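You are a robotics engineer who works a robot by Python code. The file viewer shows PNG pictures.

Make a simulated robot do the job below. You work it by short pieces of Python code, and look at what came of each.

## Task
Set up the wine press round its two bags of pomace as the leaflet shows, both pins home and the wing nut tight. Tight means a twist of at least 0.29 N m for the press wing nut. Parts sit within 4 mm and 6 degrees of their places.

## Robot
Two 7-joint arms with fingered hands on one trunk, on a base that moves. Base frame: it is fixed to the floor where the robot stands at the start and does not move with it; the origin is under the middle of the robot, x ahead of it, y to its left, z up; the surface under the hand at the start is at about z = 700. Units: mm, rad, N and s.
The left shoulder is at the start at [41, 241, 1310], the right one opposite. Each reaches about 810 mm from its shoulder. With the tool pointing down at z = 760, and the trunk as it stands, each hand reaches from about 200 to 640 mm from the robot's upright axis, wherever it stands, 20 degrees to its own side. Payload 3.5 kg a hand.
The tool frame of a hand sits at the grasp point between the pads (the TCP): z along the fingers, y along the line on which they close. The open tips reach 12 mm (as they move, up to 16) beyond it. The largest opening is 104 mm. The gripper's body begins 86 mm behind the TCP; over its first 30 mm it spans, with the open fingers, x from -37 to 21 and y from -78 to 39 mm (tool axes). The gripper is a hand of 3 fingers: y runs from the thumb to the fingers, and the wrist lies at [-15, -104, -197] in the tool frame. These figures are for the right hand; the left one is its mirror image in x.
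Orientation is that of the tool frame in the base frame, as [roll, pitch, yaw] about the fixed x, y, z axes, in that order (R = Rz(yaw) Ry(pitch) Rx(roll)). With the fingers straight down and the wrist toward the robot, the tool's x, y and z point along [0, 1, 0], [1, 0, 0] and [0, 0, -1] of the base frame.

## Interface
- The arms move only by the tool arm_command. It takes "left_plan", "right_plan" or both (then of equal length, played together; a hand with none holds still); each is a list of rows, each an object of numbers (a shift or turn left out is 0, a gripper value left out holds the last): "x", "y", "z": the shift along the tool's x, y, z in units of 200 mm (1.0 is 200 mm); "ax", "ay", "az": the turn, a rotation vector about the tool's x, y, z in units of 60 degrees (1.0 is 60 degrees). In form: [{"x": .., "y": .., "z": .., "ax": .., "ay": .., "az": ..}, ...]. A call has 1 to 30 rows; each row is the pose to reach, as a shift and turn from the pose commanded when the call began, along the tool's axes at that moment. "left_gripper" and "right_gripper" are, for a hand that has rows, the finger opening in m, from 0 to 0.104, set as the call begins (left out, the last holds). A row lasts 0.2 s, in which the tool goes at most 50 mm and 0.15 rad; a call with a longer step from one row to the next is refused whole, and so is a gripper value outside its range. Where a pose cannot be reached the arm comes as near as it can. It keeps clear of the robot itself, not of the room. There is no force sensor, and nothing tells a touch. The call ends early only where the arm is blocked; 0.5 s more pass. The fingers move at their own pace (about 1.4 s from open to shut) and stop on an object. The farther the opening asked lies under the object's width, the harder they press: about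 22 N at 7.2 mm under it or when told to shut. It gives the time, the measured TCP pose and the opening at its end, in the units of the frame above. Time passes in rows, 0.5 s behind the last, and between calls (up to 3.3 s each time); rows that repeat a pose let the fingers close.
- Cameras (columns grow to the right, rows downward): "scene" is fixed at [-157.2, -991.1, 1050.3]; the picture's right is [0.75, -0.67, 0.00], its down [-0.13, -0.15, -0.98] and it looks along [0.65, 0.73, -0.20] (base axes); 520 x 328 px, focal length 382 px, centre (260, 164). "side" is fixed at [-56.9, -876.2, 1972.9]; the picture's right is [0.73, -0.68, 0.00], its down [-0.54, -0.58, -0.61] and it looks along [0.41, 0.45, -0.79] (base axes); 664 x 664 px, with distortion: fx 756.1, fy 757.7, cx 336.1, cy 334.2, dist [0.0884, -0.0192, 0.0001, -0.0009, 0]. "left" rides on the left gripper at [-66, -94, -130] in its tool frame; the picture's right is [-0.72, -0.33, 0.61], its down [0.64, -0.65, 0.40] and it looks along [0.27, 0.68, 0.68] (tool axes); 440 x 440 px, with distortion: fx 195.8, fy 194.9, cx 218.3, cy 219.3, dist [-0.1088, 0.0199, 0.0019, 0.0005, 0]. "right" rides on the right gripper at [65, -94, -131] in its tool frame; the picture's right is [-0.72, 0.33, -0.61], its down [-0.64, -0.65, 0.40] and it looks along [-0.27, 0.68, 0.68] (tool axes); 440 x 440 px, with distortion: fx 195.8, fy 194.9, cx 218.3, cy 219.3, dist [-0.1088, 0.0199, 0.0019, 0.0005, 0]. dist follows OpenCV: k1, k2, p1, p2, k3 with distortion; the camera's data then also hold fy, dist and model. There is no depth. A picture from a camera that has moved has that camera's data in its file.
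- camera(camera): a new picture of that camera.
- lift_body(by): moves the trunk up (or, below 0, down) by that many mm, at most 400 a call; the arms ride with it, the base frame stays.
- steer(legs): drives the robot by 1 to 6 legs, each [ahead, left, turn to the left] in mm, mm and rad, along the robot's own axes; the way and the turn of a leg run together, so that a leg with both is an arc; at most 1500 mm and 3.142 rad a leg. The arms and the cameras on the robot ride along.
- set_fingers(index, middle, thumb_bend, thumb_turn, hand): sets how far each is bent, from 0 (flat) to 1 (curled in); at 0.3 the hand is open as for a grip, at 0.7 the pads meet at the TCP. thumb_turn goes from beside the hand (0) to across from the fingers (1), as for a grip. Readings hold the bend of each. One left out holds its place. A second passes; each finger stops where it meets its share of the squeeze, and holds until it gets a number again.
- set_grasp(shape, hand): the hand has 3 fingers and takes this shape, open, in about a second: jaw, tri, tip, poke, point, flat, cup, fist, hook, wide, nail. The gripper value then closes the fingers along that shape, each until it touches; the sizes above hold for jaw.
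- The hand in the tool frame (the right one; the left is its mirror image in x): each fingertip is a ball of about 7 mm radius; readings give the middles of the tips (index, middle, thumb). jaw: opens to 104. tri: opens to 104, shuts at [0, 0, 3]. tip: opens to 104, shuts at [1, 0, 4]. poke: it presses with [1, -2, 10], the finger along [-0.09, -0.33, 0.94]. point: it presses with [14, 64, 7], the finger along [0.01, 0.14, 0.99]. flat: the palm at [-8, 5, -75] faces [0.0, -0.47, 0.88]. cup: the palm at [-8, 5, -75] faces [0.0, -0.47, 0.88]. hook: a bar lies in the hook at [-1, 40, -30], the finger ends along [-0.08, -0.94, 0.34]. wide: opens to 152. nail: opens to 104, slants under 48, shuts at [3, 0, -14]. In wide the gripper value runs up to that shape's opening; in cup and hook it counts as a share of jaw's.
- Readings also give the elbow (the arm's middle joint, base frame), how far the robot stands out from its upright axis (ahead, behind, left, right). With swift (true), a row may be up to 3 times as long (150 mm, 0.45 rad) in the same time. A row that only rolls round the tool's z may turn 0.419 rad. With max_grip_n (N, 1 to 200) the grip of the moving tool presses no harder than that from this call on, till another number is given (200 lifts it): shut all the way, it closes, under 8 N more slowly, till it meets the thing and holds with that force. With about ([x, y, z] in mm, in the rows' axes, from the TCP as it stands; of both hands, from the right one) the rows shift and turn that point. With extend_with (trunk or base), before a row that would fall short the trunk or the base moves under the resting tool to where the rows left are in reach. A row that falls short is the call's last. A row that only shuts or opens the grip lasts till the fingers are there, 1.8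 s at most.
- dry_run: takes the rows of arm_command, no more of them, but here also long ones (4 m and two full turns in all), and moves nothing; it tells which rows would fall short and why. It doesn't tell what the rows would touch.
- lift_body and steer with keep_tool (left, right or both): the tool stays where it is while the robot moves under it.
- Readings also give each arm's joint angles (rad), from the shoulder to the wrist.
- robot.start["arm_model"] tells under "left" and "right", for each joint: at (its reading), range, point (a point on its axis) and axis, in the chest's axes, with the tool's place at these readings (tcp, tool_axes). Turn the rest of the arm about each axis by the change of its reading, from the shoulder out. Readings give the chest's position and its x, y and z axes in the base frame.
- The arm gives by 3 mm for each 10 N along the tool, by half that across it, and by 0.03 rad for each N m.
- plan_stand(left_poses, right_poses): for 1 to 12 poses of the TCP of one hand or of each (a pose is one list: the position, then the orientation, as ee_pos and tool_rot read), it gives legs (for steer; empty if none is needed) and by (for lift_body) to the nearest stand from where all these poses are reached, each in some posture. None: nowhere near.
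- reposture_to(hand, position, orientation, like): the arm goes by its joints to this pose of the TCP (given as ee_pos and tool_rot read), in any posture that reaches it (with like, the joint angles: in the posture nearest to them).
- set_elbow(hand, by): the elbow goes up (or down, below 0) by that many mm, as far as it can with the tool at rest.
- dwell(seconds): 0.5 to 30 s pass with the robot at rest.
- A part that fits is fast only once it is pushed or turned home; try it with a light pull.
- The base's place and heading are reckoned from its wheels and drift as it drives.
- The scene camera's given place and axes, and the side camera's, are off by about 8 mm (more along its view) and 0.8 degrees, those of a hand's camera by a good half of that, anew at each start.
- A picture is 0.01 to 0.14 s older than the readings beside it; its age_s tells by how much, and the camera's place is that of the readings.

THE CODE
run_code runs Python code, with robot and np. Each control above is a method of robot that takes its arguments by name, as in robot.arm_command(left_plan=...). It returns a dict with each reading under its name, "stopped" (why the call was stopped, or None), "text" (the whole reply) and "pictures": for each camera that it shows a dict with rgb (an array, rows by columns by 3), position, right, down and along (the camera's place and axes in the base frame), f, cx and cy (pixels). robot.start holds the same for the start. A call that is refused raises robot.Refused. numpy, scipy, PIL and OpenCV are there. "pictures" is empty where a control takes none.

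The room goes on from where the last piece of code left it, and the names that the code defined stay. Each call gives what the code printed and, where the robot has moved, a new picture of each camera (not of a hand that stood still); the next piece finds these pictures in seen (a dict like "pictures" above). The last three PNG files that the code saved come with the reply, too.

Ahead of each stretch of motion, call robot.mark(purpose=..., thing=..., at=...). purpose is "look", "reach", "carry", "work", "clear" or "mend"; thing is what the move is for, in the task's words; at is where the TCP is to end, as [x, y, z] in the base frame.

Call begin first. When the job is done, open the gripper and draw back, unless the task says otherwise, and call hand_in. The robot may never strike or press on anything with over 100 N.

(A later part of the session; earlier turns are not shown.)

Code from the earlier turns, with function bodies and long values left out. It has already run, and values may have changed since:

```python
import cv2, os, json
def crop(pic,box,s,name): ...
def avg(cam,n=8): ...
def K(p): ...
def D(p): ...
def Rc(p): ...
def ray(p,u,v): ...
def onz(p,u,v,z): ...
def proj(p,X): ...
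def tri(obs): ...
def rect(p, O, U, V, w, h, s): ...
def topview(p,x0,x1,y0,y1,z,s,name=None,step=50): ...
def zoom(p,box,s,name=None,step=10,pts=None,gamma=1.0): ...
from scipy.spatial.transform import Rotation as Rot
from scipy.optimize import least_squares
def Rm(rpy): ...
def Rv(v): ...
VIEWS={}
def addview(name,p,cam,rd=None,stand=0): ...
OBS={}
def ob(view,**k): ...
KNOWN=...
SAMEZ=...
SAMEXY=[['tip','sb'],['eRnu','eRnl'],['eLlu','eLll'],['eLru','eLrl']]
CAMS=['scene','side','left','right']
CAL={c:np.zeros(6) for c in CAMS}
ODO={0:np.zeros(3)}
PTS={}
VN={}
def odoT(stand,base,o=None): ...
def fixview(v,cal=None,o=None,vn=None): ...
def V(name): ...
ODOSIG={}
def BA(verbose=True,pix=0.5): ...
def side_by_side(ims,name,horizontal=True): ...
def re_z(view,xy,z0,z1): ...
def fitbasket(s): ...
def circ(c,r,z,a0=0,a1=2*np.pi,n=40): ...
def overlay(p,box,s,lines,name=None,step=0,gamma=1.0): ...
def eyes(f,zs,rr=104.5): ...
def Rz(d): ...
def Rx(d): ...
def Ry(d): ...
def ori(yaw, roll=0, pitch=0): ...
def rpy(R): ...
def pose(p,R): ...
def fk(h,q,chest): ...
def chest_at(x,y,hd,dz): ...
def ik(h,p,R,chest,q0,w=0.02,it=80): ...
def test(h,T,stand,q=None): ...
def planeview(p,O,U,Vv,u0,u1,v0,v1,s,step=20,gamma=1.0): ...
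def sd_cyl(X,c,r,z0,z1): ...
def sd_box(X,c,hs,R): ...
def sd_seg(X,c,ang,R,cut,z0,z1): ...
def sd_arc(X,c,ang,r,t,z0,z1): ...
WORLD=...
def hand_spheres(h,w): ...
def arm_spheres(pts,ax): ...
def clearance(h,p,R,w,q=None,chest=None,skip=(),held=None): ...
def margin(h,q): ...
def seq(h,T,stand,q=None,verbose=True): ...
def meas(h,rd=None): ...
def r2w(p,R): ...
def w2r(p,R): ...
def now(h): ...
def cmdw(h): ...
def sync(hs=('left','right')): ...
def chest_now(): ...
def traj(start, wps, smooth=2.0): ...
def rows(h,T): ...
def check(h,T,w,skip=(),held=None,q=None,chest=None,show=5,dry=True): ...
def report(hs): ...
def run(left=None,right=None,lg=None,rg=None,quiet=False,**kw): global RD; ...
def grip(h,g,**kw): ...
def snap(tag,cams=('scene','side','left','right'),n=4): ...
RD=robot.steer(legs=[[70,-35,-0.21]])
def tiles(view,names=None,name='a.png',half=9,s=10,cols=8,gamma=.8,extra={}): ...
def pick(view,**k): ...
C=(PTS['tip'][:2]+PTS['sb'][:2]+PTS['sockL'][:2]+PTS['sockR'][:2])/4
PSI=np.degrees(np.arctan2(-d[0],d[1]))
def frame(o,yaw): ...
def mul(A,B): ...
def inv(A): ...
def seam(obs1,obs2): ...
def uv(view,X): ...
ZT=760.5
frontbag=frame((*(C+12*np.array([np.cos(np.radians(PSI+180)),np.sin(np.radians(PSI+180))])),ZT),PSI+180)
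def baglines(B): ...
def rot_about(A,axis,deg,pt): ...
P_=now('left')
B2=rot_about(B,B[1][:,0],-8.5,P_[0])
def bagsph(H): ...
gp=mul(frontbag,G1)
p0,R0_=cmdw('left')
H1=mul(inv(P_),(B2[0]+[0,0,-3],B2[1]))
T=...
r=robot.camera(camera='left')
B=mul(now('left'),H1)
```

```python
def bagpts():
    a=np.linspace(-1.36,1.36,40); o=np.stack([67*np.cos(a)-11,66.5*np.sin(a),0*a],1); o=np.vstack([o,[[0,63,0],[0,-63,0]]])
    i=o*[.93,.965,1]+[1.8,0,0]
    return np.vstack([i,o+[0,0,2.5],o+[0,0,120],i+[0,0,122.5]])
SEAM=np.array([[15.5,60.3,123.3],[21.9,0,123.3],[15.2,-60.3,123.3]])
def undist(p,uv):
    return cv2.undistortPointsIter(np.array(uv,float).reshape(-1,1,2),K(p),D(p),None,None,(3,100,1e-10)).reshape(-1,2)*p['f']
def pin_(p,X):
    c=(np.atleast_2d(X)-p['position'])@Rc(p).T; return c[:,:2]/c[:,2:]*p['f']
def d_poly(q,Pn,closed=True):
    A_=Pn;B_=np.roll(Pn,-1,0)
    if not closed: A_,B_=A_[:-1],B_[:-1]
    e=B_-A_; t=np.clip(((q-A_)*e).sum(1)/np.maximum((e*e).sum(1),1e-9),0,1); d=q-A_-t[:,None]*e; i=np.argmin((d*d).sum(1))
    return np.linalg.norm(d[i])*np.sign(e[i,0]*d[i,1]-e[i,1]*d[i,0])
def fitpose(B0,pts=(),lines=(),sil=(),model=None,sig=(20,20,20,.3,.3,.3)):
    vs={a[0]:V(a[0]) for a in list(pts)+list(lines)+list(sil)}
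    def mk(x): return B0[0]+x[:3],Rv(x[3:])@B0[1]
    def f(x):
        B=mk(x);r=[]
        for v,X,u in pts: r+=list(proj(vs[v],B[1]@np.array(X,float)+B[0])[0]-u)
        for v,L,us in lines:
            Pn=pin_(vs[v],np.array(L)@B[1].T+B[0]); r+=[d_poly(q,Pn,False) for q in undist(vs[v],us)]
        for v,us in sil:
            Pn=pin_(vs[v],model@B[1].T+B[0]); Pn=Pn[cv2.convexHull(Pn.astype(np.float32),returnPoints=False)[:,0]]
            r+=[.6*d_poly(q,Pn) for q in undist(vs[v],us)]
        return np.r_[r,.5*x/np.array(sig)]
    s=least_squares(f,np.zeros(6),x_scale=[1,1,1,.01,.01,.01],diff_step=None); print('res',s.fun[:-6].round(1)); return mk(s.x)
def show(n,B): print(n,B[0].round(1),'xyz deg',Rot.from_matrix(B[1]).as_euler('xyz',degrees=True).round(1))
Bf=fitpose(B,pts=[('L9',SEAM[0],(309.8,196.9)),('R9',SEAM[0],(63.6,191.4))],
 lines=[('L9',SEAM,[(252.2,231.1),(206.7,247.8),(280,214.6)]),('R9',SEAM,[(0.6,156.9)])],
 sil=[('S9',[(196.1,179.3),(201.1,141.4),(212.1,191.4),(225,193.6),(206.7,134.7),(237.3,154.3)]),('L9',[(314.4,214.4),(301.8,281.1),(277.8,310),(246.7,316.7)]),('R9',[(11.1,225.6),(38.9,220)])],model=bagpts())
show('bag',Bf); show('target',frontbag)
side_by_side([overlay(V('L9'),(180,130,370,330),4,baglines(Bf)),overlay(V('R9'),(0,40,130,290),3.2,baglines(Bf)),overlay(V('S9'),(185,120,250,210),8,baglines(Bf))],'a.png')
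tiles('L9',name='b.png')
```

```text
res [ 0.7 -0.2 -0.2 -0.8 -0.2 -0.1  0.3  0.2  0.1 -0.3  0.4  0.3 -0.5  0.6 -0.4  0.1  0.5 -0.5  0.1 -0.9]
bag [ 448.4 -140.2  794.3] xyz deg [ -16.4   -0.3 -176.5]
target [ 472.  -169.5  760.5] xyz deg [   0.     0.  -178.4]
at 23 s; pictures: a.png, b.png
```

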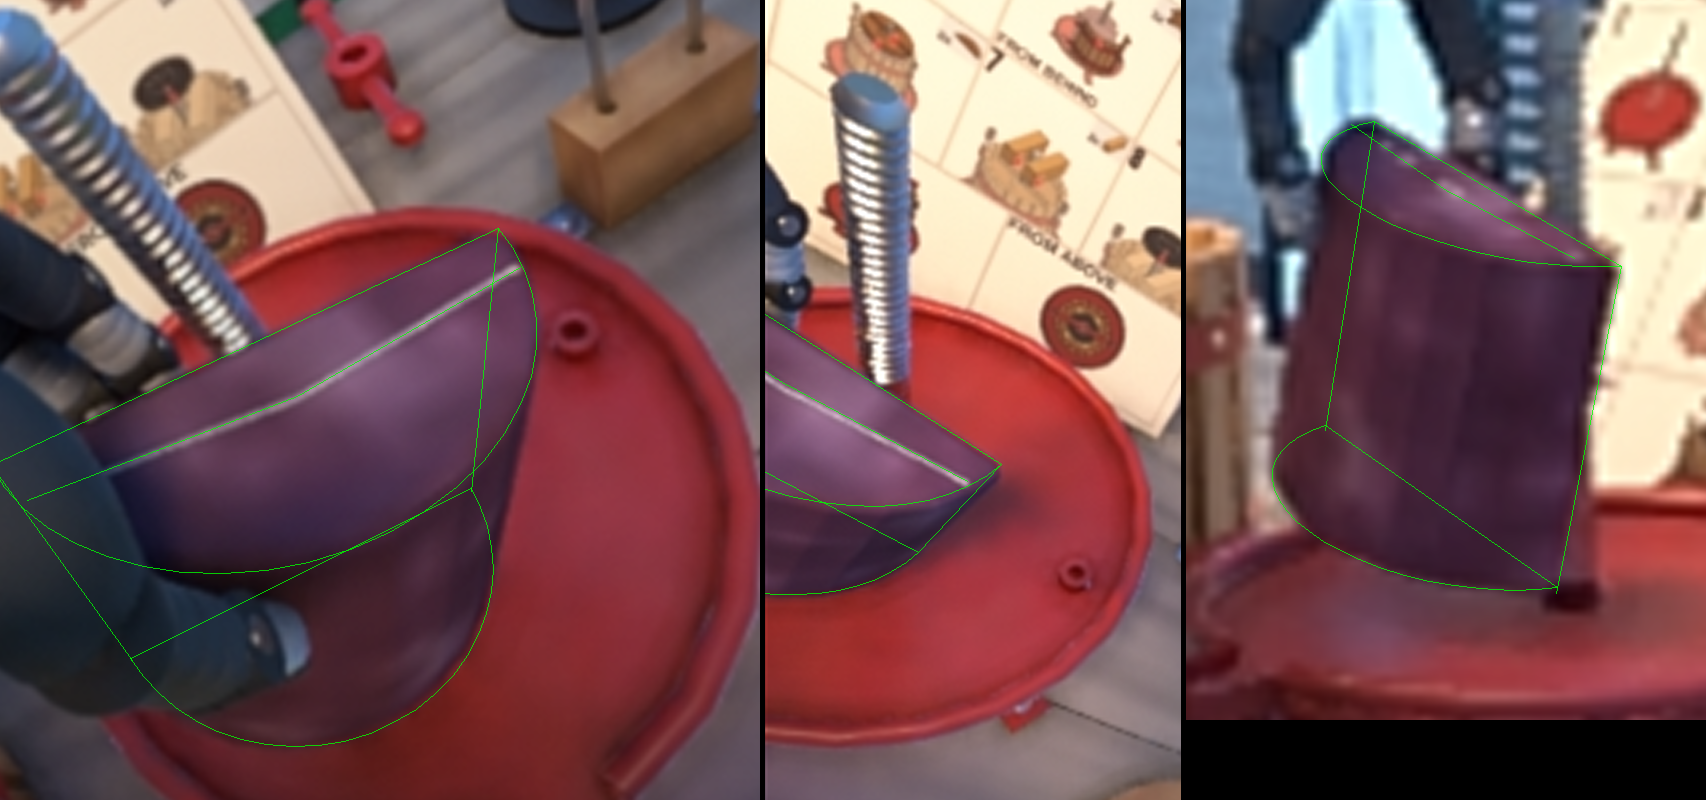

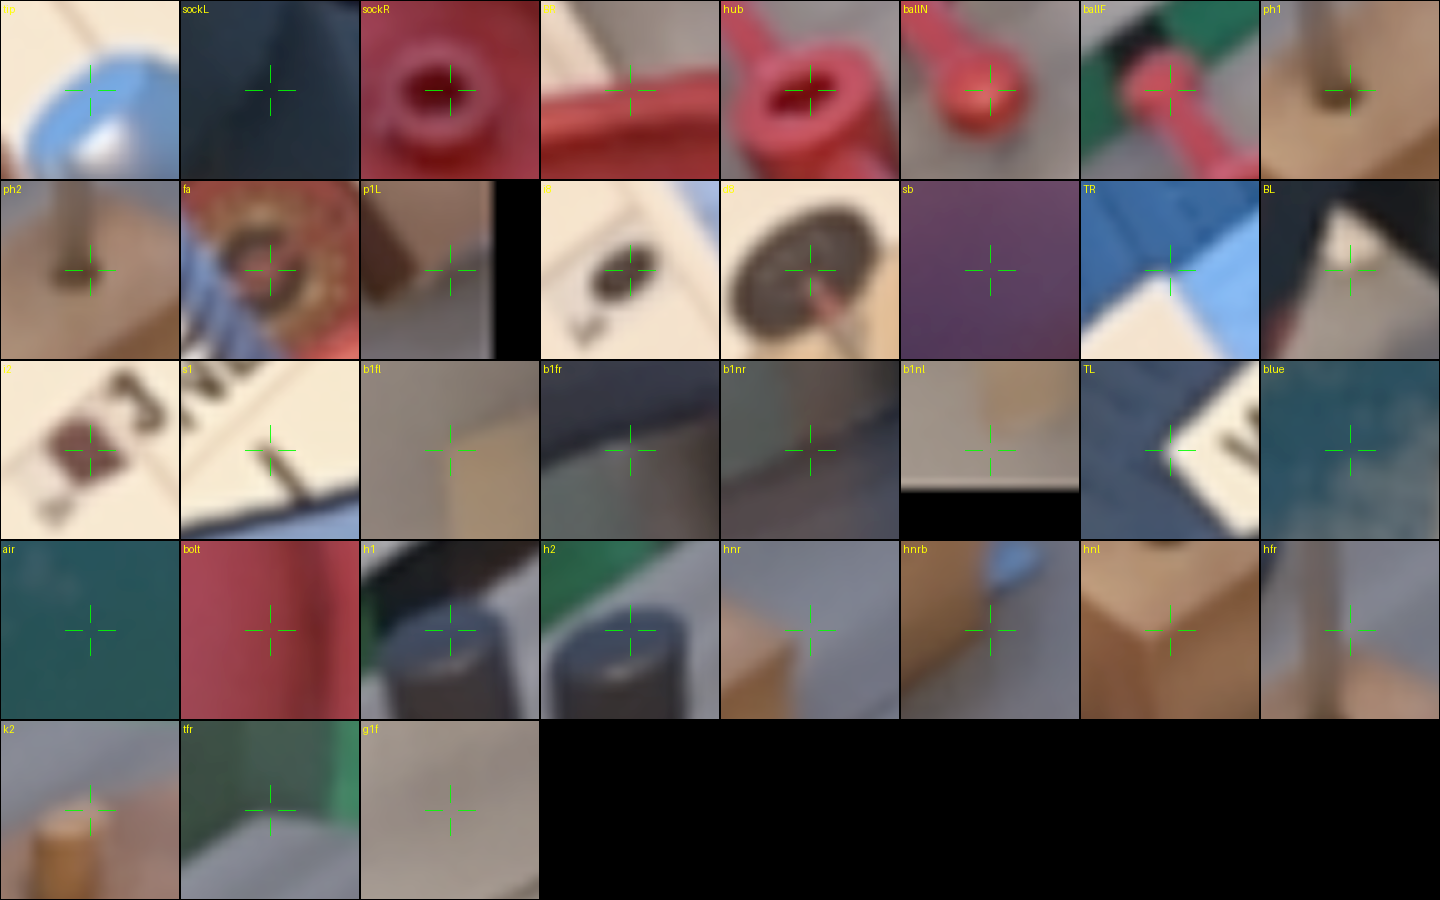

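```python
import inspect
pick('L9',sockR=(436,89),hub=(800,93),ballN=(983,92),ballF=(1160,88),ph1=(1338,95),ph2=(76,274),fa=(262,272),i8=(624,273),d8=(804,273),TR=(1165,273),i2=(86,453),s1=(263,446),TL=(1163,452),h1=(442,637),h2=(620,638),hnr=(798,644),hnl=(1154,643),k2=(72,819),tfr=(260,813),tip=(92,108))
import re
def BA(verbose=True,pix=0.45):
    names=[n for n in OBS if len(OBS[n])>=2 or n in KNOWN]
    for n in names:
        if n not in PTS: PTS[n]=KNOWN[n][0].copy() if n in KNOWN else tri([(V(v),*uv) for v,uv in OBS[n].items()])[0]
    stands=sorted({v['stand'] for v in VIEWS.values()}-{0})
    hv=[k for k,v in VIEWS.items() if 'tp' in v and any(k in OBS[n] for n in names)]
    x0=np.concatenate([CAL[c] for c in CAMS]+[ODO.get(s,np.zeros(3)) for s in stands]+[VN.get(k,np.zeros(6)) for k in hv]+[PTS[n] for n in names])
    io=24; iv=io+3*len(stands); ip=iv+6*len(hv)
    idx={n:i for i,n in enumerate(names)}
    byv={k:[(idx[n],OBS[n][k]) for n in names if k in OBS[n]] for k in VIEWS}; byv={k:l for k,l in byv.items() if l}
    def f(x,det=False):
        X=x[ip:].reshape(-1,3); r=[];dd=[]
        for k,l in byv.items():
            v=VIEWS[k]; ci=CAMS.index(v['cam'])
            o=np.zeros(3) if v['stand']==0 else x[io+3*stands.index(v['stand']):][:3]
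            vn=x[iv+6*hv.index(k):][:6] if k in hv else None
            p=fixview(v,x[6*ci:6*ci+6],o,vn)
            e=proj(p,X[[i for i,_ in l]])-np.array([u for _,u in l])
            r.append(e.ravel()/pix)
            if det: dd+=[(k,names[i],q.round(1)) for (i,_),q in zip(l,e)]
        if det: return dd
        for i,c in enumerate(CAMS):
            s=1 if i<2 else .55
            r.append(x[6*i:6*i+6]/(s*np.array([5,5,9,.009,.009,.009])))
        for i,s in enumerate(stands): r.append(x[io+3*i:][:3]/np.array(ODOSIG.get(s,[15,15,.02])))
        for i,k in enumerate(hv): r.append(x[iv+6*i:][:6]/np.array([.8,.8,.8,.0016,.0016,.0016]))
        for n,(q,s) in KNOWN.items():
            if n in idx: r.append((X[idx[n]]-q)/s)
        for g in SAMEZ:
            g=[idx[n] for n in g if n in idx]
            if len(g)>1: r.append((X[g,2]-X[g,2].mean())/.4)
        for g in SAMEXY:
            g=[idx[n] for n in g if n in idx]
            if len(g)>1: r.append((X[g,:2]-X[g,:2].mean(0)).ravel()/.4)
        return np.concatenate(r)
    sc=np.ones(len(x0))
    for i in range(4): sc[6*i+3:6*i+6]=.002
    for i in range(len(stands)): sc[io+3*i+2]=.002
    for i in range(len(hv)): sc[iv+6*i+3:iv+6*i+6]=.002
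    s=least_squares(f,x0,x_scale=sc,loss='soft_l1',f_scale=2.,max_nfev=10); x=s.x
    for i,c in enumerate(CAMS): CAL[c]=x[6*i:6*i+6]
    for i,q in enumerate(stands): ODO[q]=x[io+3*i:][:3]
    for i,k in enumerate(hv): VN[k]=x[iv+6*i:][:6]
    for n in names: PTS[n]=x[ip+3*idx[n]:][:3]
    dd=f(x,True)
    print('rms px',np.sqrt(np.mean([(e**2).mean() for _,_,e in dd])).round(2),'big:',[(k,n,e.tolist()) for k,n,e in dd if abs(e).max()>1.2])
    if verbose:
        for c in CAMS: print(c,CAL[c][:3].round(1),np.degrees(CAL[c][3:]).round(2))
        for q in stands: print('odo',q,ODO[q].round(4))
    global C,PSI
    C=(PTS['tip'][:2]+PTS['sb'][:2]+PTS['sockL'][:2]+PTS['sockR'][:2])/4
    d=PTS['sockL']-PTS['sockR']; PSI=np.degrees(np.arctan2(-d[0],d[1])); print('C',C.round(1),round(PSI,2),'tip z',PTS['tip'][2].round(1),'sock z',PTS['sockL'][2].round(1))
BA(); print({k:v[:3].round(1) for k,v in VN.items()})
def press(x,y,z,yaw=0): return mul(frame((C[0],C[1],0),PSI),frame((x,y,z),yaw))
frontbag=press(-12,0,ZT,180)
Bf=fitpose(B,pts=[('L9',SEAM[0],(309.8,196.9)),('R9',SEAM[0],(63.6,191.4))],
 lines=[('L9',SEAM,[(252.2,231.1),(206.7,247.8),(280,214.6)]),('R9',SEAM,[(0.6,156.9)])],
 sil=[('S9',[(196.1,179.3),(201.1,141.4),(212.1,191.4),(225,193.6),(206.7,134.7),(237.3,154.3)]),('L9',[(314.4,214.4),(301.8,281.1),(277.8,310),(246.7,316.7)]),('R9',[(11.1,225.6),(38.9,220)])],model=bagpts())
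show('bag',Bf)
# in-hand pose, referred to the commanded pose so that the steady offset cancels
H1=mul(inv(cmdw('left')),Bf); print('TCP in bag',mul(inv(Bf),now('left'))[0])
corner=mul(frontbag,([0,64,0],np.eye(3)))[0]
def at(deg,dx,dz):
    Bq=rot_about(frontbag,frontbag[1][:,0],-deg,corner); return mul((Bq[0]+frontbag[1][:,0]*dx+[0,0,dz],Bq[1]),inv(H1))
T=traj(cmdw('left'),[(*at(15,23,3),10),(*at(9,21,0),10,.06),(*at(3,17,0),10,.06),(*at(0,8,0),8,.05),(*at(0,0,-.5),5)],smooth=1.5)
check('left',T,46,held=bagsph(H1),show=8,dry=False); print(T[-1][0])
```

```text
rms px 0.24 big: [('R0', 'p1L', [1.3, 0.1]), ('L1', 'b1fr', [-0.6, 1.7])]
scene [ 2.7 -0.8 -7.4] [0.33 0.36 0.41]
side [ 1.  -4.5  5.3] [ 0.14  0.86 -0.08]
left [-5.6 -0.9 -0.4] [-0.38 -0.37  0.15]
right [1.  3.3 4.4] [-0.   -0.05 -0.02]
odo 1 [-0.929  0.61  -0.002]
C [ 484.4 -168.9] 1.65 tip z 991.9 sock z 769.1
{'L0': array([-0. ,  0.3,  0.4]), 'R0': array([ 0.2, -0.4,  0.3]), 'L1': array([ 0.5,  0.2, -0.9]), 'R1': array([-0.2,  0.2, -0.4]), 'L2': array([ 0. , -0.1,  0.2]), 'L9': array([-0.4, -0.3,  0.5])}
res [ 0.5 -0.1 -0.1 -0.6 -0.1 -0.1  0.3  0.3  0.2 -0.3  0.2  0.1 -0.3  0.6 -0.5 -0.1  0.4 -0.5  0.3 -0.6]
bag [ 447.5 -141.   795.7] xyz deg [ -16.4   -0.4 -176.6]
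TCP in bag [ 24.16  -28.668 104.168]
left 12 rows; ik err 0.0 margin 0.38 q [ 0.17  0.2  -0.86  1.83 -0.24 -1.09  1.34] [('fingers-spindle', -6, 4), ('held-tray', 1, 11), ('held-spindle', 3, 11), ('hand-spindle', 10, 3), ('held-rim', 37, 4), ('held-table', 60, 11), ('fingers-tray', 91, 11), ('fingers-rim', 97, 8)]
[ 448.868 -139.094  865.221]
at 23 s; pictures: none, as the robot has not moved
```

```python
T=traj(cmdw('left'),[(*at(9,31,2),10,.06),(*at(3,22,0),10,.06),(*at(0,10,0),8,.05),(*at(0,0,-.5),5)],smooth=1.5)
check('left',T,46,held=bagsph(H1),show=5,dry=False)
robot.mark(purpose='carry',thing='bag of pomace',at=T[-1][0].round().tolist())
run(left=T); print(RD['left_fingertips'])
snap('10')
side_by_side([overlay(V('L10'),(170,130,370,340),4,baglines(frontbag)),overlay(V('R10'),(0,40,130,290),3.4,baglines(frontbag)),overlay(V('S10'),(190,120,255,210),9,baglines(frontbag))],'a.png')
topview(V('R10'),400,520,-260,-90,ZT+123.3,6,'b.png',step=10)
```

```text
left 11 rows; ik err 0.0 margin 0.40 q [ 0.16  0.19 -0.86  1.83 -0.25 -1.09  1.34] [('held-tray', 1, 10), ('held-spindle', 3, 10), ('fingers-spindle', 6, 2), ('hand-spindle', 24, 0), ('held-rim', 29, 3)]
left at [ 447.7 -139.2  865.9] off cmd [-1.2 -0.1  0.7] rot deg [-0.08  0.12 -0.09] grip 41.9 q [ 0.13  0.17 -0.82  1.83 -0.25 -1.08  1.29] elbow [203.5, 203.1, 1011.5]
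t 25.3 chest [84.2, -46.9, 1311.0] [60.6, -42.1, -0.212]
[[-6.5, 27.4, 4.0], [10.7, 27.7, 3.6], [0.7, -33.8, 3.2]]
at 25 s; pictures: scene, left, side, a.png, b.png
```

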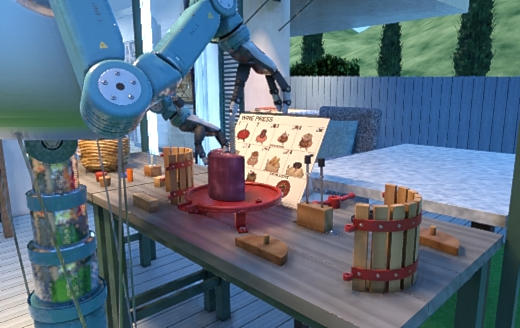

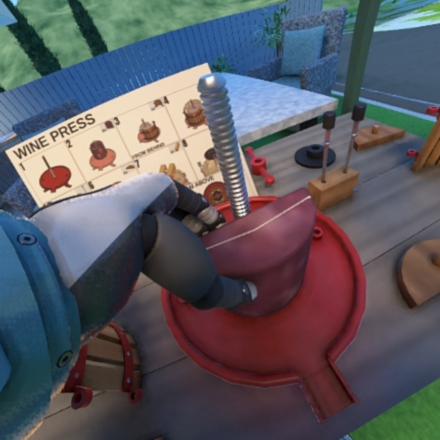

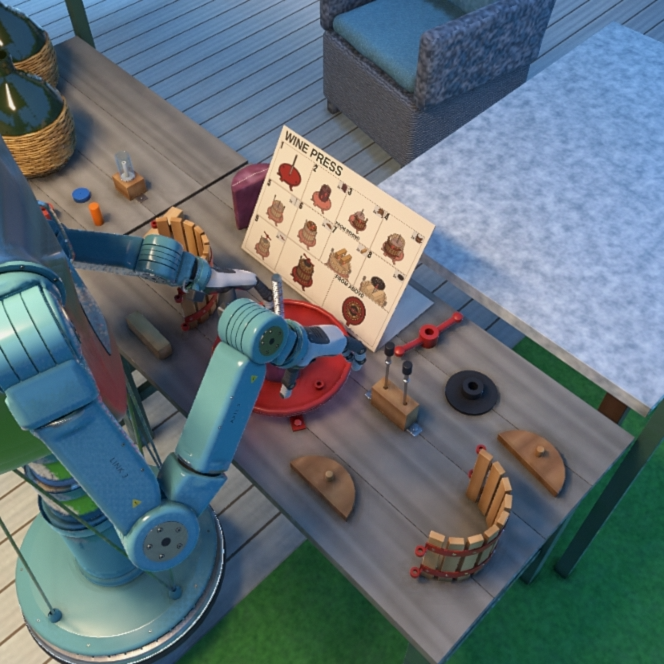

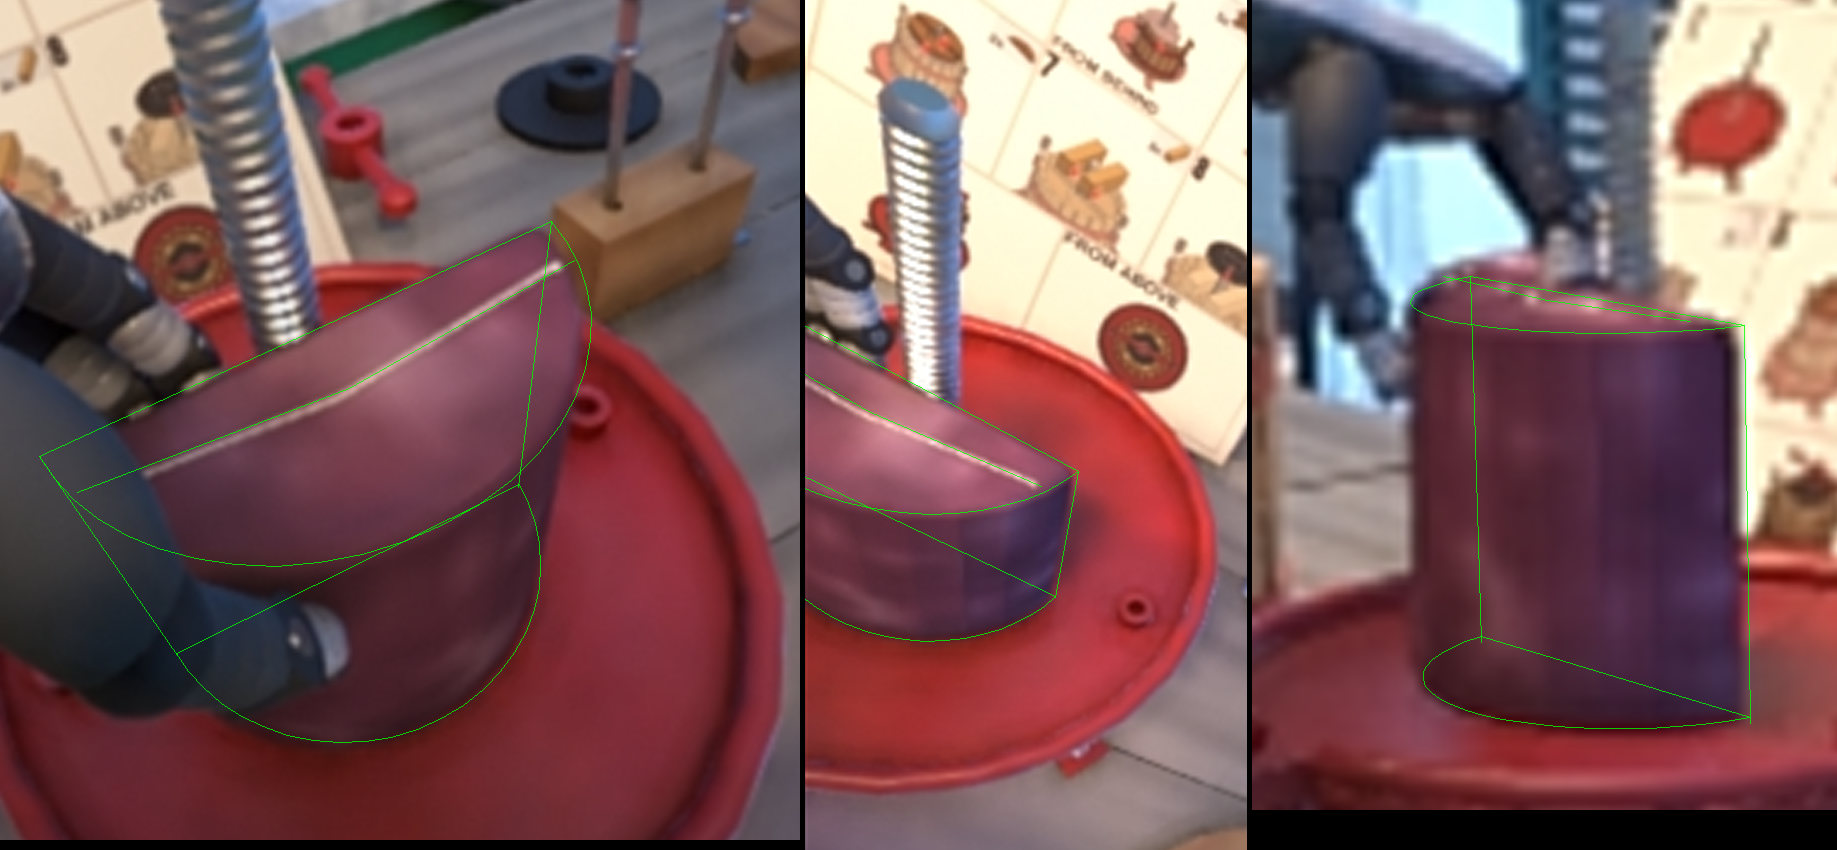

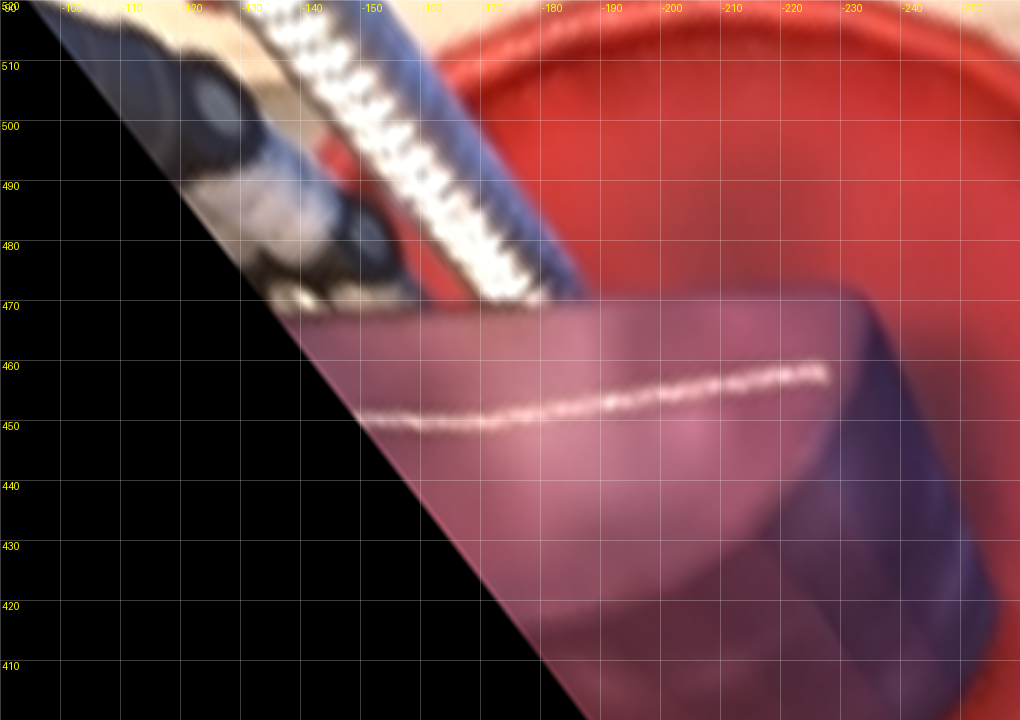

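```python
tiles('L10',name='b.png',names=['tip','hub','ballN','ballF','ph1','ph2','TR','TL','i2','s1','i8','h1','h2','k2','hnl','k1','tfr','p1L'])
tiles('R10',name='c.png',names=['tip','sockR','hub','ballN','ballF','ph1','ph2','fa','TR','i2','i8','d8','k1','h1','eRnu','eRnl'])
zoom(V('L10'),(190,170,330,320),7,'a.png')
```

```text
at 25 s; pictures: b.png, c.png, a.png
```

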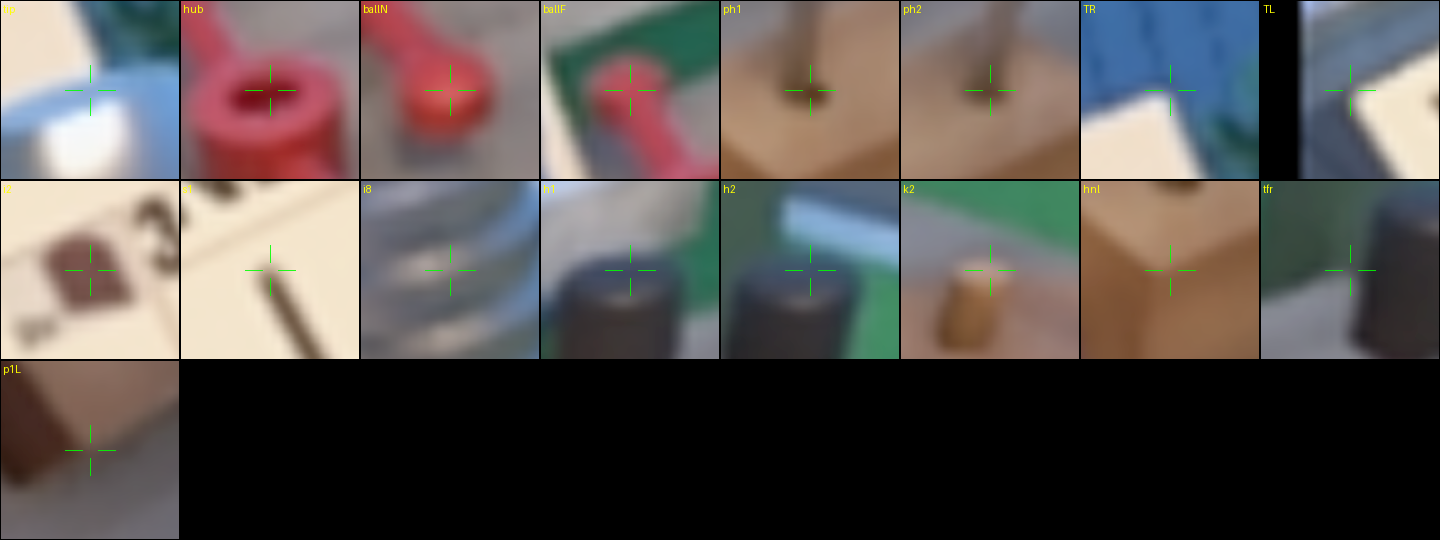

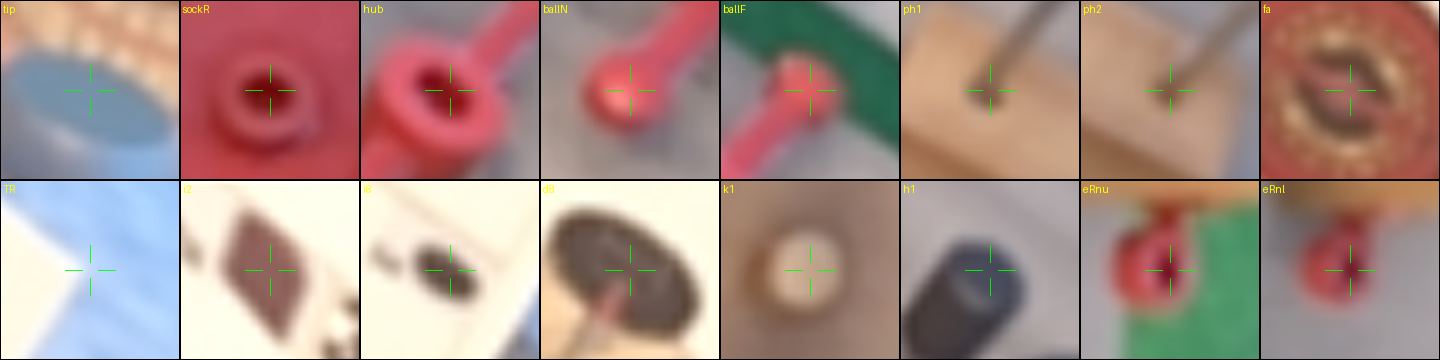

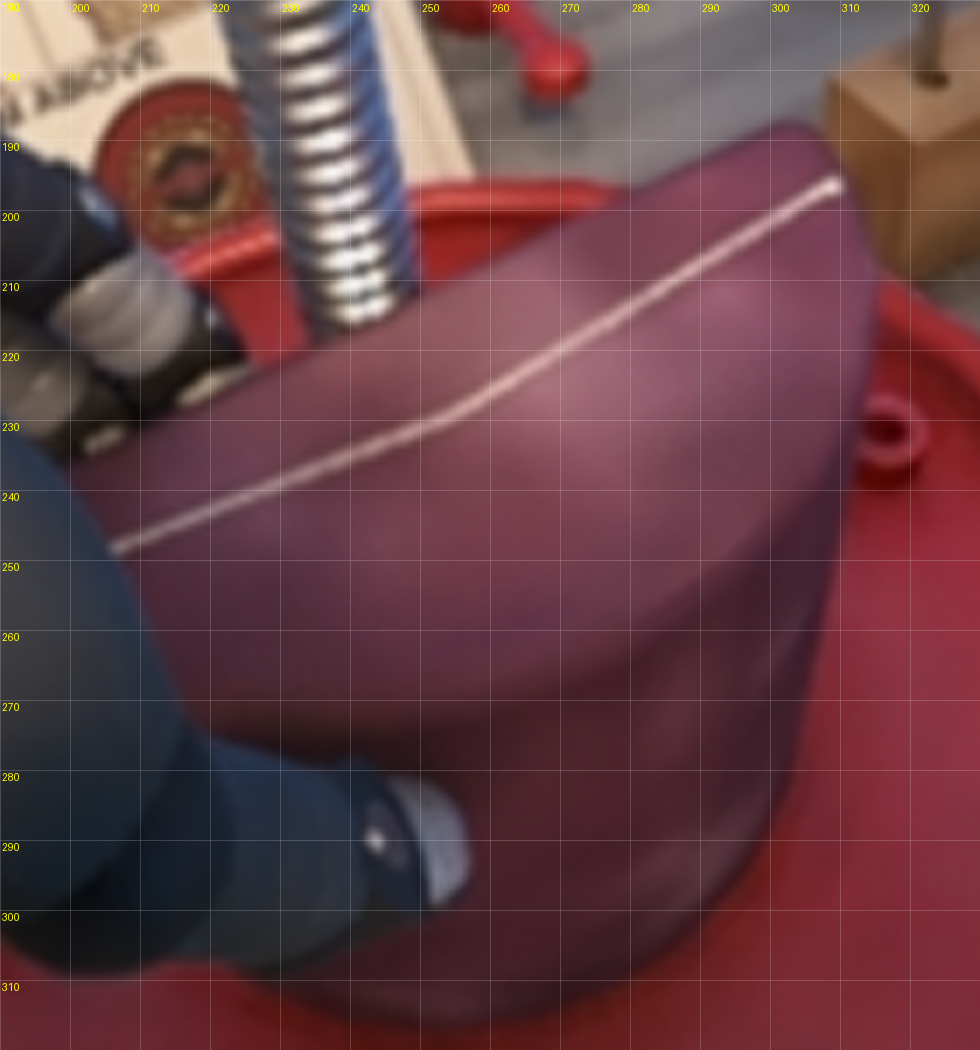

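```python
pick('L10',hub=(263,96),ballN=(444,92),ballF=(626,91),ph1=(804,94),ph2=(986,93),TR=(1166,90),TL=(1348,93),i2=(87,275),s1=(266,271),h1=(625,279),h2=(802,279),k2=(982,274),hnl=(1158,276),p1L=(80,452),tip=(100,100))
ob('L10',sockR=(316.4,231.6))
pick('R10',tip=(88,100),sockR=(266,91),hub=(444,93),ballN=(625,92),ballF=(804,91),ph1=(987,93),ph2=(1166,91),fa=(1344,93),TR=(82,272),i2=(265,276),i8=(446,274),d8=(623,274),k1=(806,271),h1=(986,277),eRnu=(1167,273),eRnl=(1350,272))
BA(); frontbag=press(-12,0,ZT,180)
Bf=fitpose(frontbag,pts=[('L10',SEAM[0],(309.9,196.2)),('R10',SEAM[0],((1038-805)/3.4,40+485/3.4))],
 lines=[('L10',SEAM,[(252.9,229.8),(206.7,248.3),(280,214.2)]),('R10',SEAM,[(.5,40+380/3.4)])],
 sil=[('S10',[(190+(1412-1252)/9,120+400/9),(190+(1417-1252)/9,120+640/9),(190+(1741-1252)/9,120+600/9),(190+(1600-1252)/9,120+730/9)]),('L10',[(315.3,214),(303,280),(277,311.5),(255,316.7)]),('R10',[(37,40+641/3.4)])],model=bagpts())
show('bag',Bf); show('in target',mul(inv(frontbag),Bf))
```

```text
rms px 0.23 big: [('R0', 'p1L', [1.3, 0.1]), ('L1', 'b1fr', [-0.6, 1.7])]
scene [ 3.1 -0.4 -7.6] [0.34 0.35 0.43]
side [ 1.6 -4.1  5.2] [ 0.15  0.84 -0.08]
left [-5.4 -1.3 -0.5] [-0.42 -0.35  0.14]
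right [1.3 3.4 4.5] [ 0.02 -0.06  0.  ]
odo 1 [-0.672  0.938 -0.002]
C [ 484.5 -169. ] 1.68 tip z 991.8 sock z 768.8
res [ 0.5 -0.3  0.1 -0.4  0.6 -0.3  0.3 -0.1  0.  -0.1 -0.1  0.2 -0.8 -0.2  0.2  0.   0. ]
bag [ 472.  -167.5  759.4] xyz deg [   0.2   -0.6 -177.5]
in target [ 0.4 -1.9 -1.1] xyz deg [ 0.2 -0.6  0.8]
at 25 s; pictures: none, as the robot has not moved
```

```python
ZT=759.6
side_by_side([topview(V('Sd10'),650,830,170,280,824,5,step=10),topview(V('R0'),650,830,170,280,824,5,step=10),topview(V('L5'),650,830,170,280,824,5,step=10)],'b.png')
```

```text
at 25 s; pictures: b.png
```

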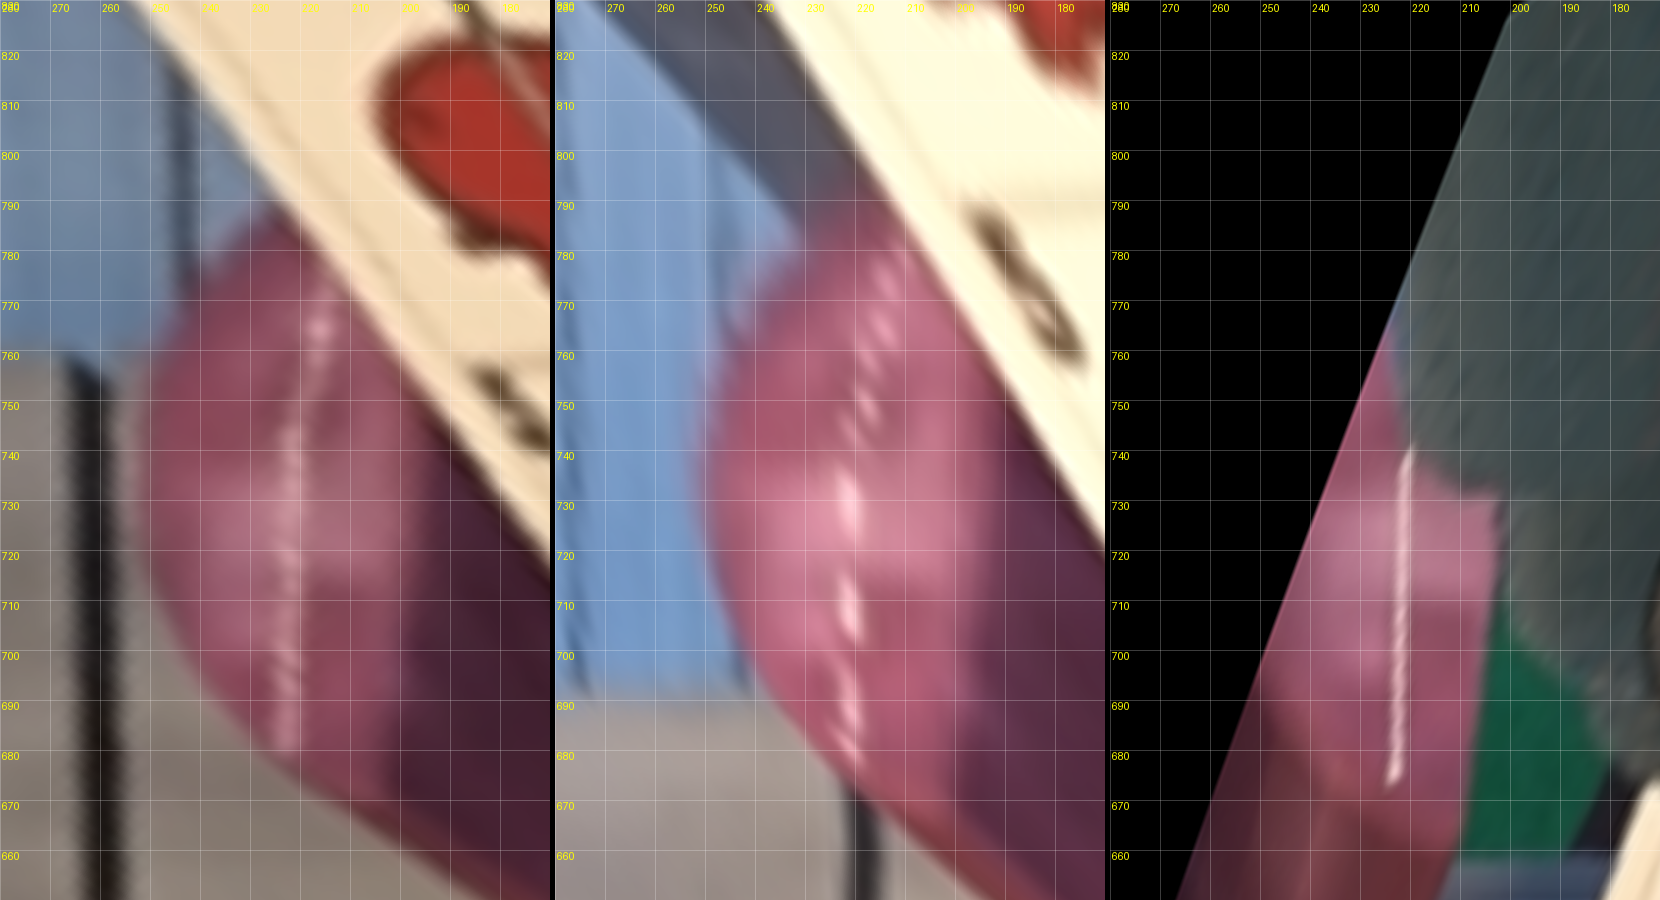

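```python
frontbag=press(-12,0,ZT,180); backbag=press(12,0,ZT,0)
WORLD['bagF']=lambda X:sd_seg(X,C,PSI+180,68,12,ZT,ZT+123)
bag2=frame((734.2,199.6,700.5),82.7)
WORLD['bag2']=lambda X:sd_seg(X,(732.8,188.7),82.7,67,11,700,824)
G2=(np.array([26.3,20.5,102]),ori(0,-24))
g=mul(bag2,G2); pre=(g[0]-g[1][:,2]*62,g[1]); print(g[0],pre[0])
p0,R0_=cmdw('left'); pn=p0+[.3,-1.9,-.3]
T=traj((pn,R0_),[(pn-R0_[:,2]*55,R0_,25),([500,0,965],ori(22,-25)),([620,175,945],ori(66,-24)),pre])
check('left',T,62,show=8,dry=True)
print({k:round(v) for k,v in clearance('left',*g,85).items() if v<60})
gp=mul(backbag,G2); print({k:round(v,1) for k,v in clearance('left',*gp,48).items() if v<30},{k:round(v,1) for k,v in clearance('left',*gp,58).items() if v<30})
```

```text
[717.208 228.292 802.5  ] [692.195 231.496 859.14 ]
left 17 rows; ik err 0.0 margin 0.29 q [ 0.49  0.14 -0.03  1.18 -0.56 -1.32  1.86] [('fingers-bagF', 4, 0), ('fingers-spindle', 8, 0), ('fingers-bag2', 25, 16), ('fingers-leaflet', 37, 16), ('hand-spindle', 39, 0), ('hand-bagF', 40, 0), ('hand-leaflet', 84, 16), ('fingers-basL', 90, 9)]
dry: every row is in reach
left fingertips at the last pose, as now bent (base frame): [[703.0, 258.0, 858.0], [687.0, 260.0, 851.0], [689.0, 198.0, 856.0]]
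{('fingers', 'leaflet'): 14, ('fingers', 'bag2'): 7, ('hand', 'leaflet'): 34, ('hand', 'bag2'): 39}
{('fingers', 'spindle'): 4.6, ('fingers', 'bagF'): 5.6, ('hand', 'spindle'): 28.7} {('fingers', 'spindle'): 3.4, ('fingers', 'bagF'): 2.8, ('hand', 'spindle'): 28.7}
at 25 s; pictures: scene, side
```

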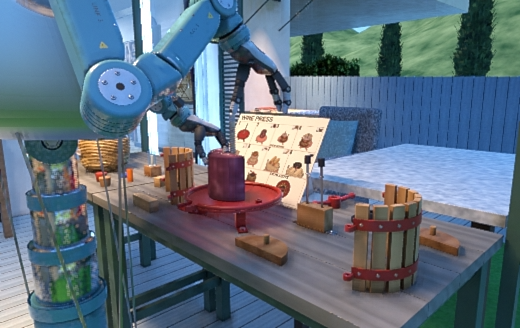

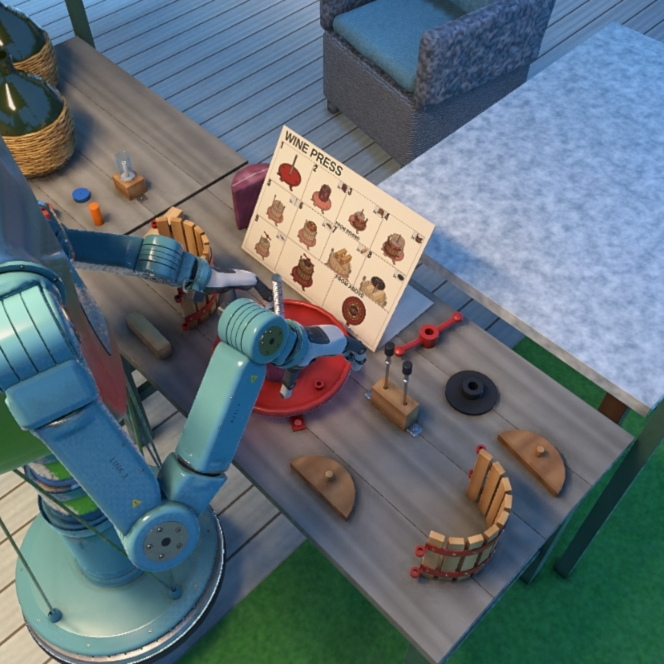

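```python
run(left=[(p0+[.15,-1,-.15],R0_),(pn,R0_)],quiet=True)
robot.mark(purpose='clear',thing='bag of pomace',at=(pn-R0_[:,2]*55).round().tolist())
grip('left',76); assert not RD['stopped']
robot.mark(purpose='reach',thing='second bag of pomace',at=g[0].round().tolist())
run(left=T)
snap('11')
side_by_side([overlay(V('L11'),(120,100,380,380),3.2,baglines(bag2)),overlay(V('R11'),(0,40,130,290),3.4,baglines(frontbag))],'a.png')
side_by_side([topview(V('R11'),400,520,-260,-90,ZT+123.3,5,step=10),topview(V('L11'),650,830,170,280,824,5,step=10)],'b.png')
```

```text
left at [ 449.2 -140.9  864.4] off cmd [-0.2  0.  -0.5] rot deg [-0.14  0.06  0.17] grip 77.8 q [ 0.14  0.16 -0.82  1.81 -0.26 -1.07  1.3 ] elbow [202.8, 203.1, 1013.0]
t 27.6 chest [84.5, -46.1, 1311.4] [60.6, -42.2, -0.212]
left at [694.  228.9 861.4] off cmd [ 1.9 -2.6  2.3] rot deg [-0.16 -0.22  0.08] grip 77.7 q [ 0.5   0.22 -0.17  1.19 -0.45 -1.37  1.94] elbow [316.5, 212.3, 1055.0]
t 31.4 chest [84.4, -46.3, 1312.0] [60.6, -42.2, -0.212]
at 31 s; pictures: scene, left, side, a.png, b.png
```

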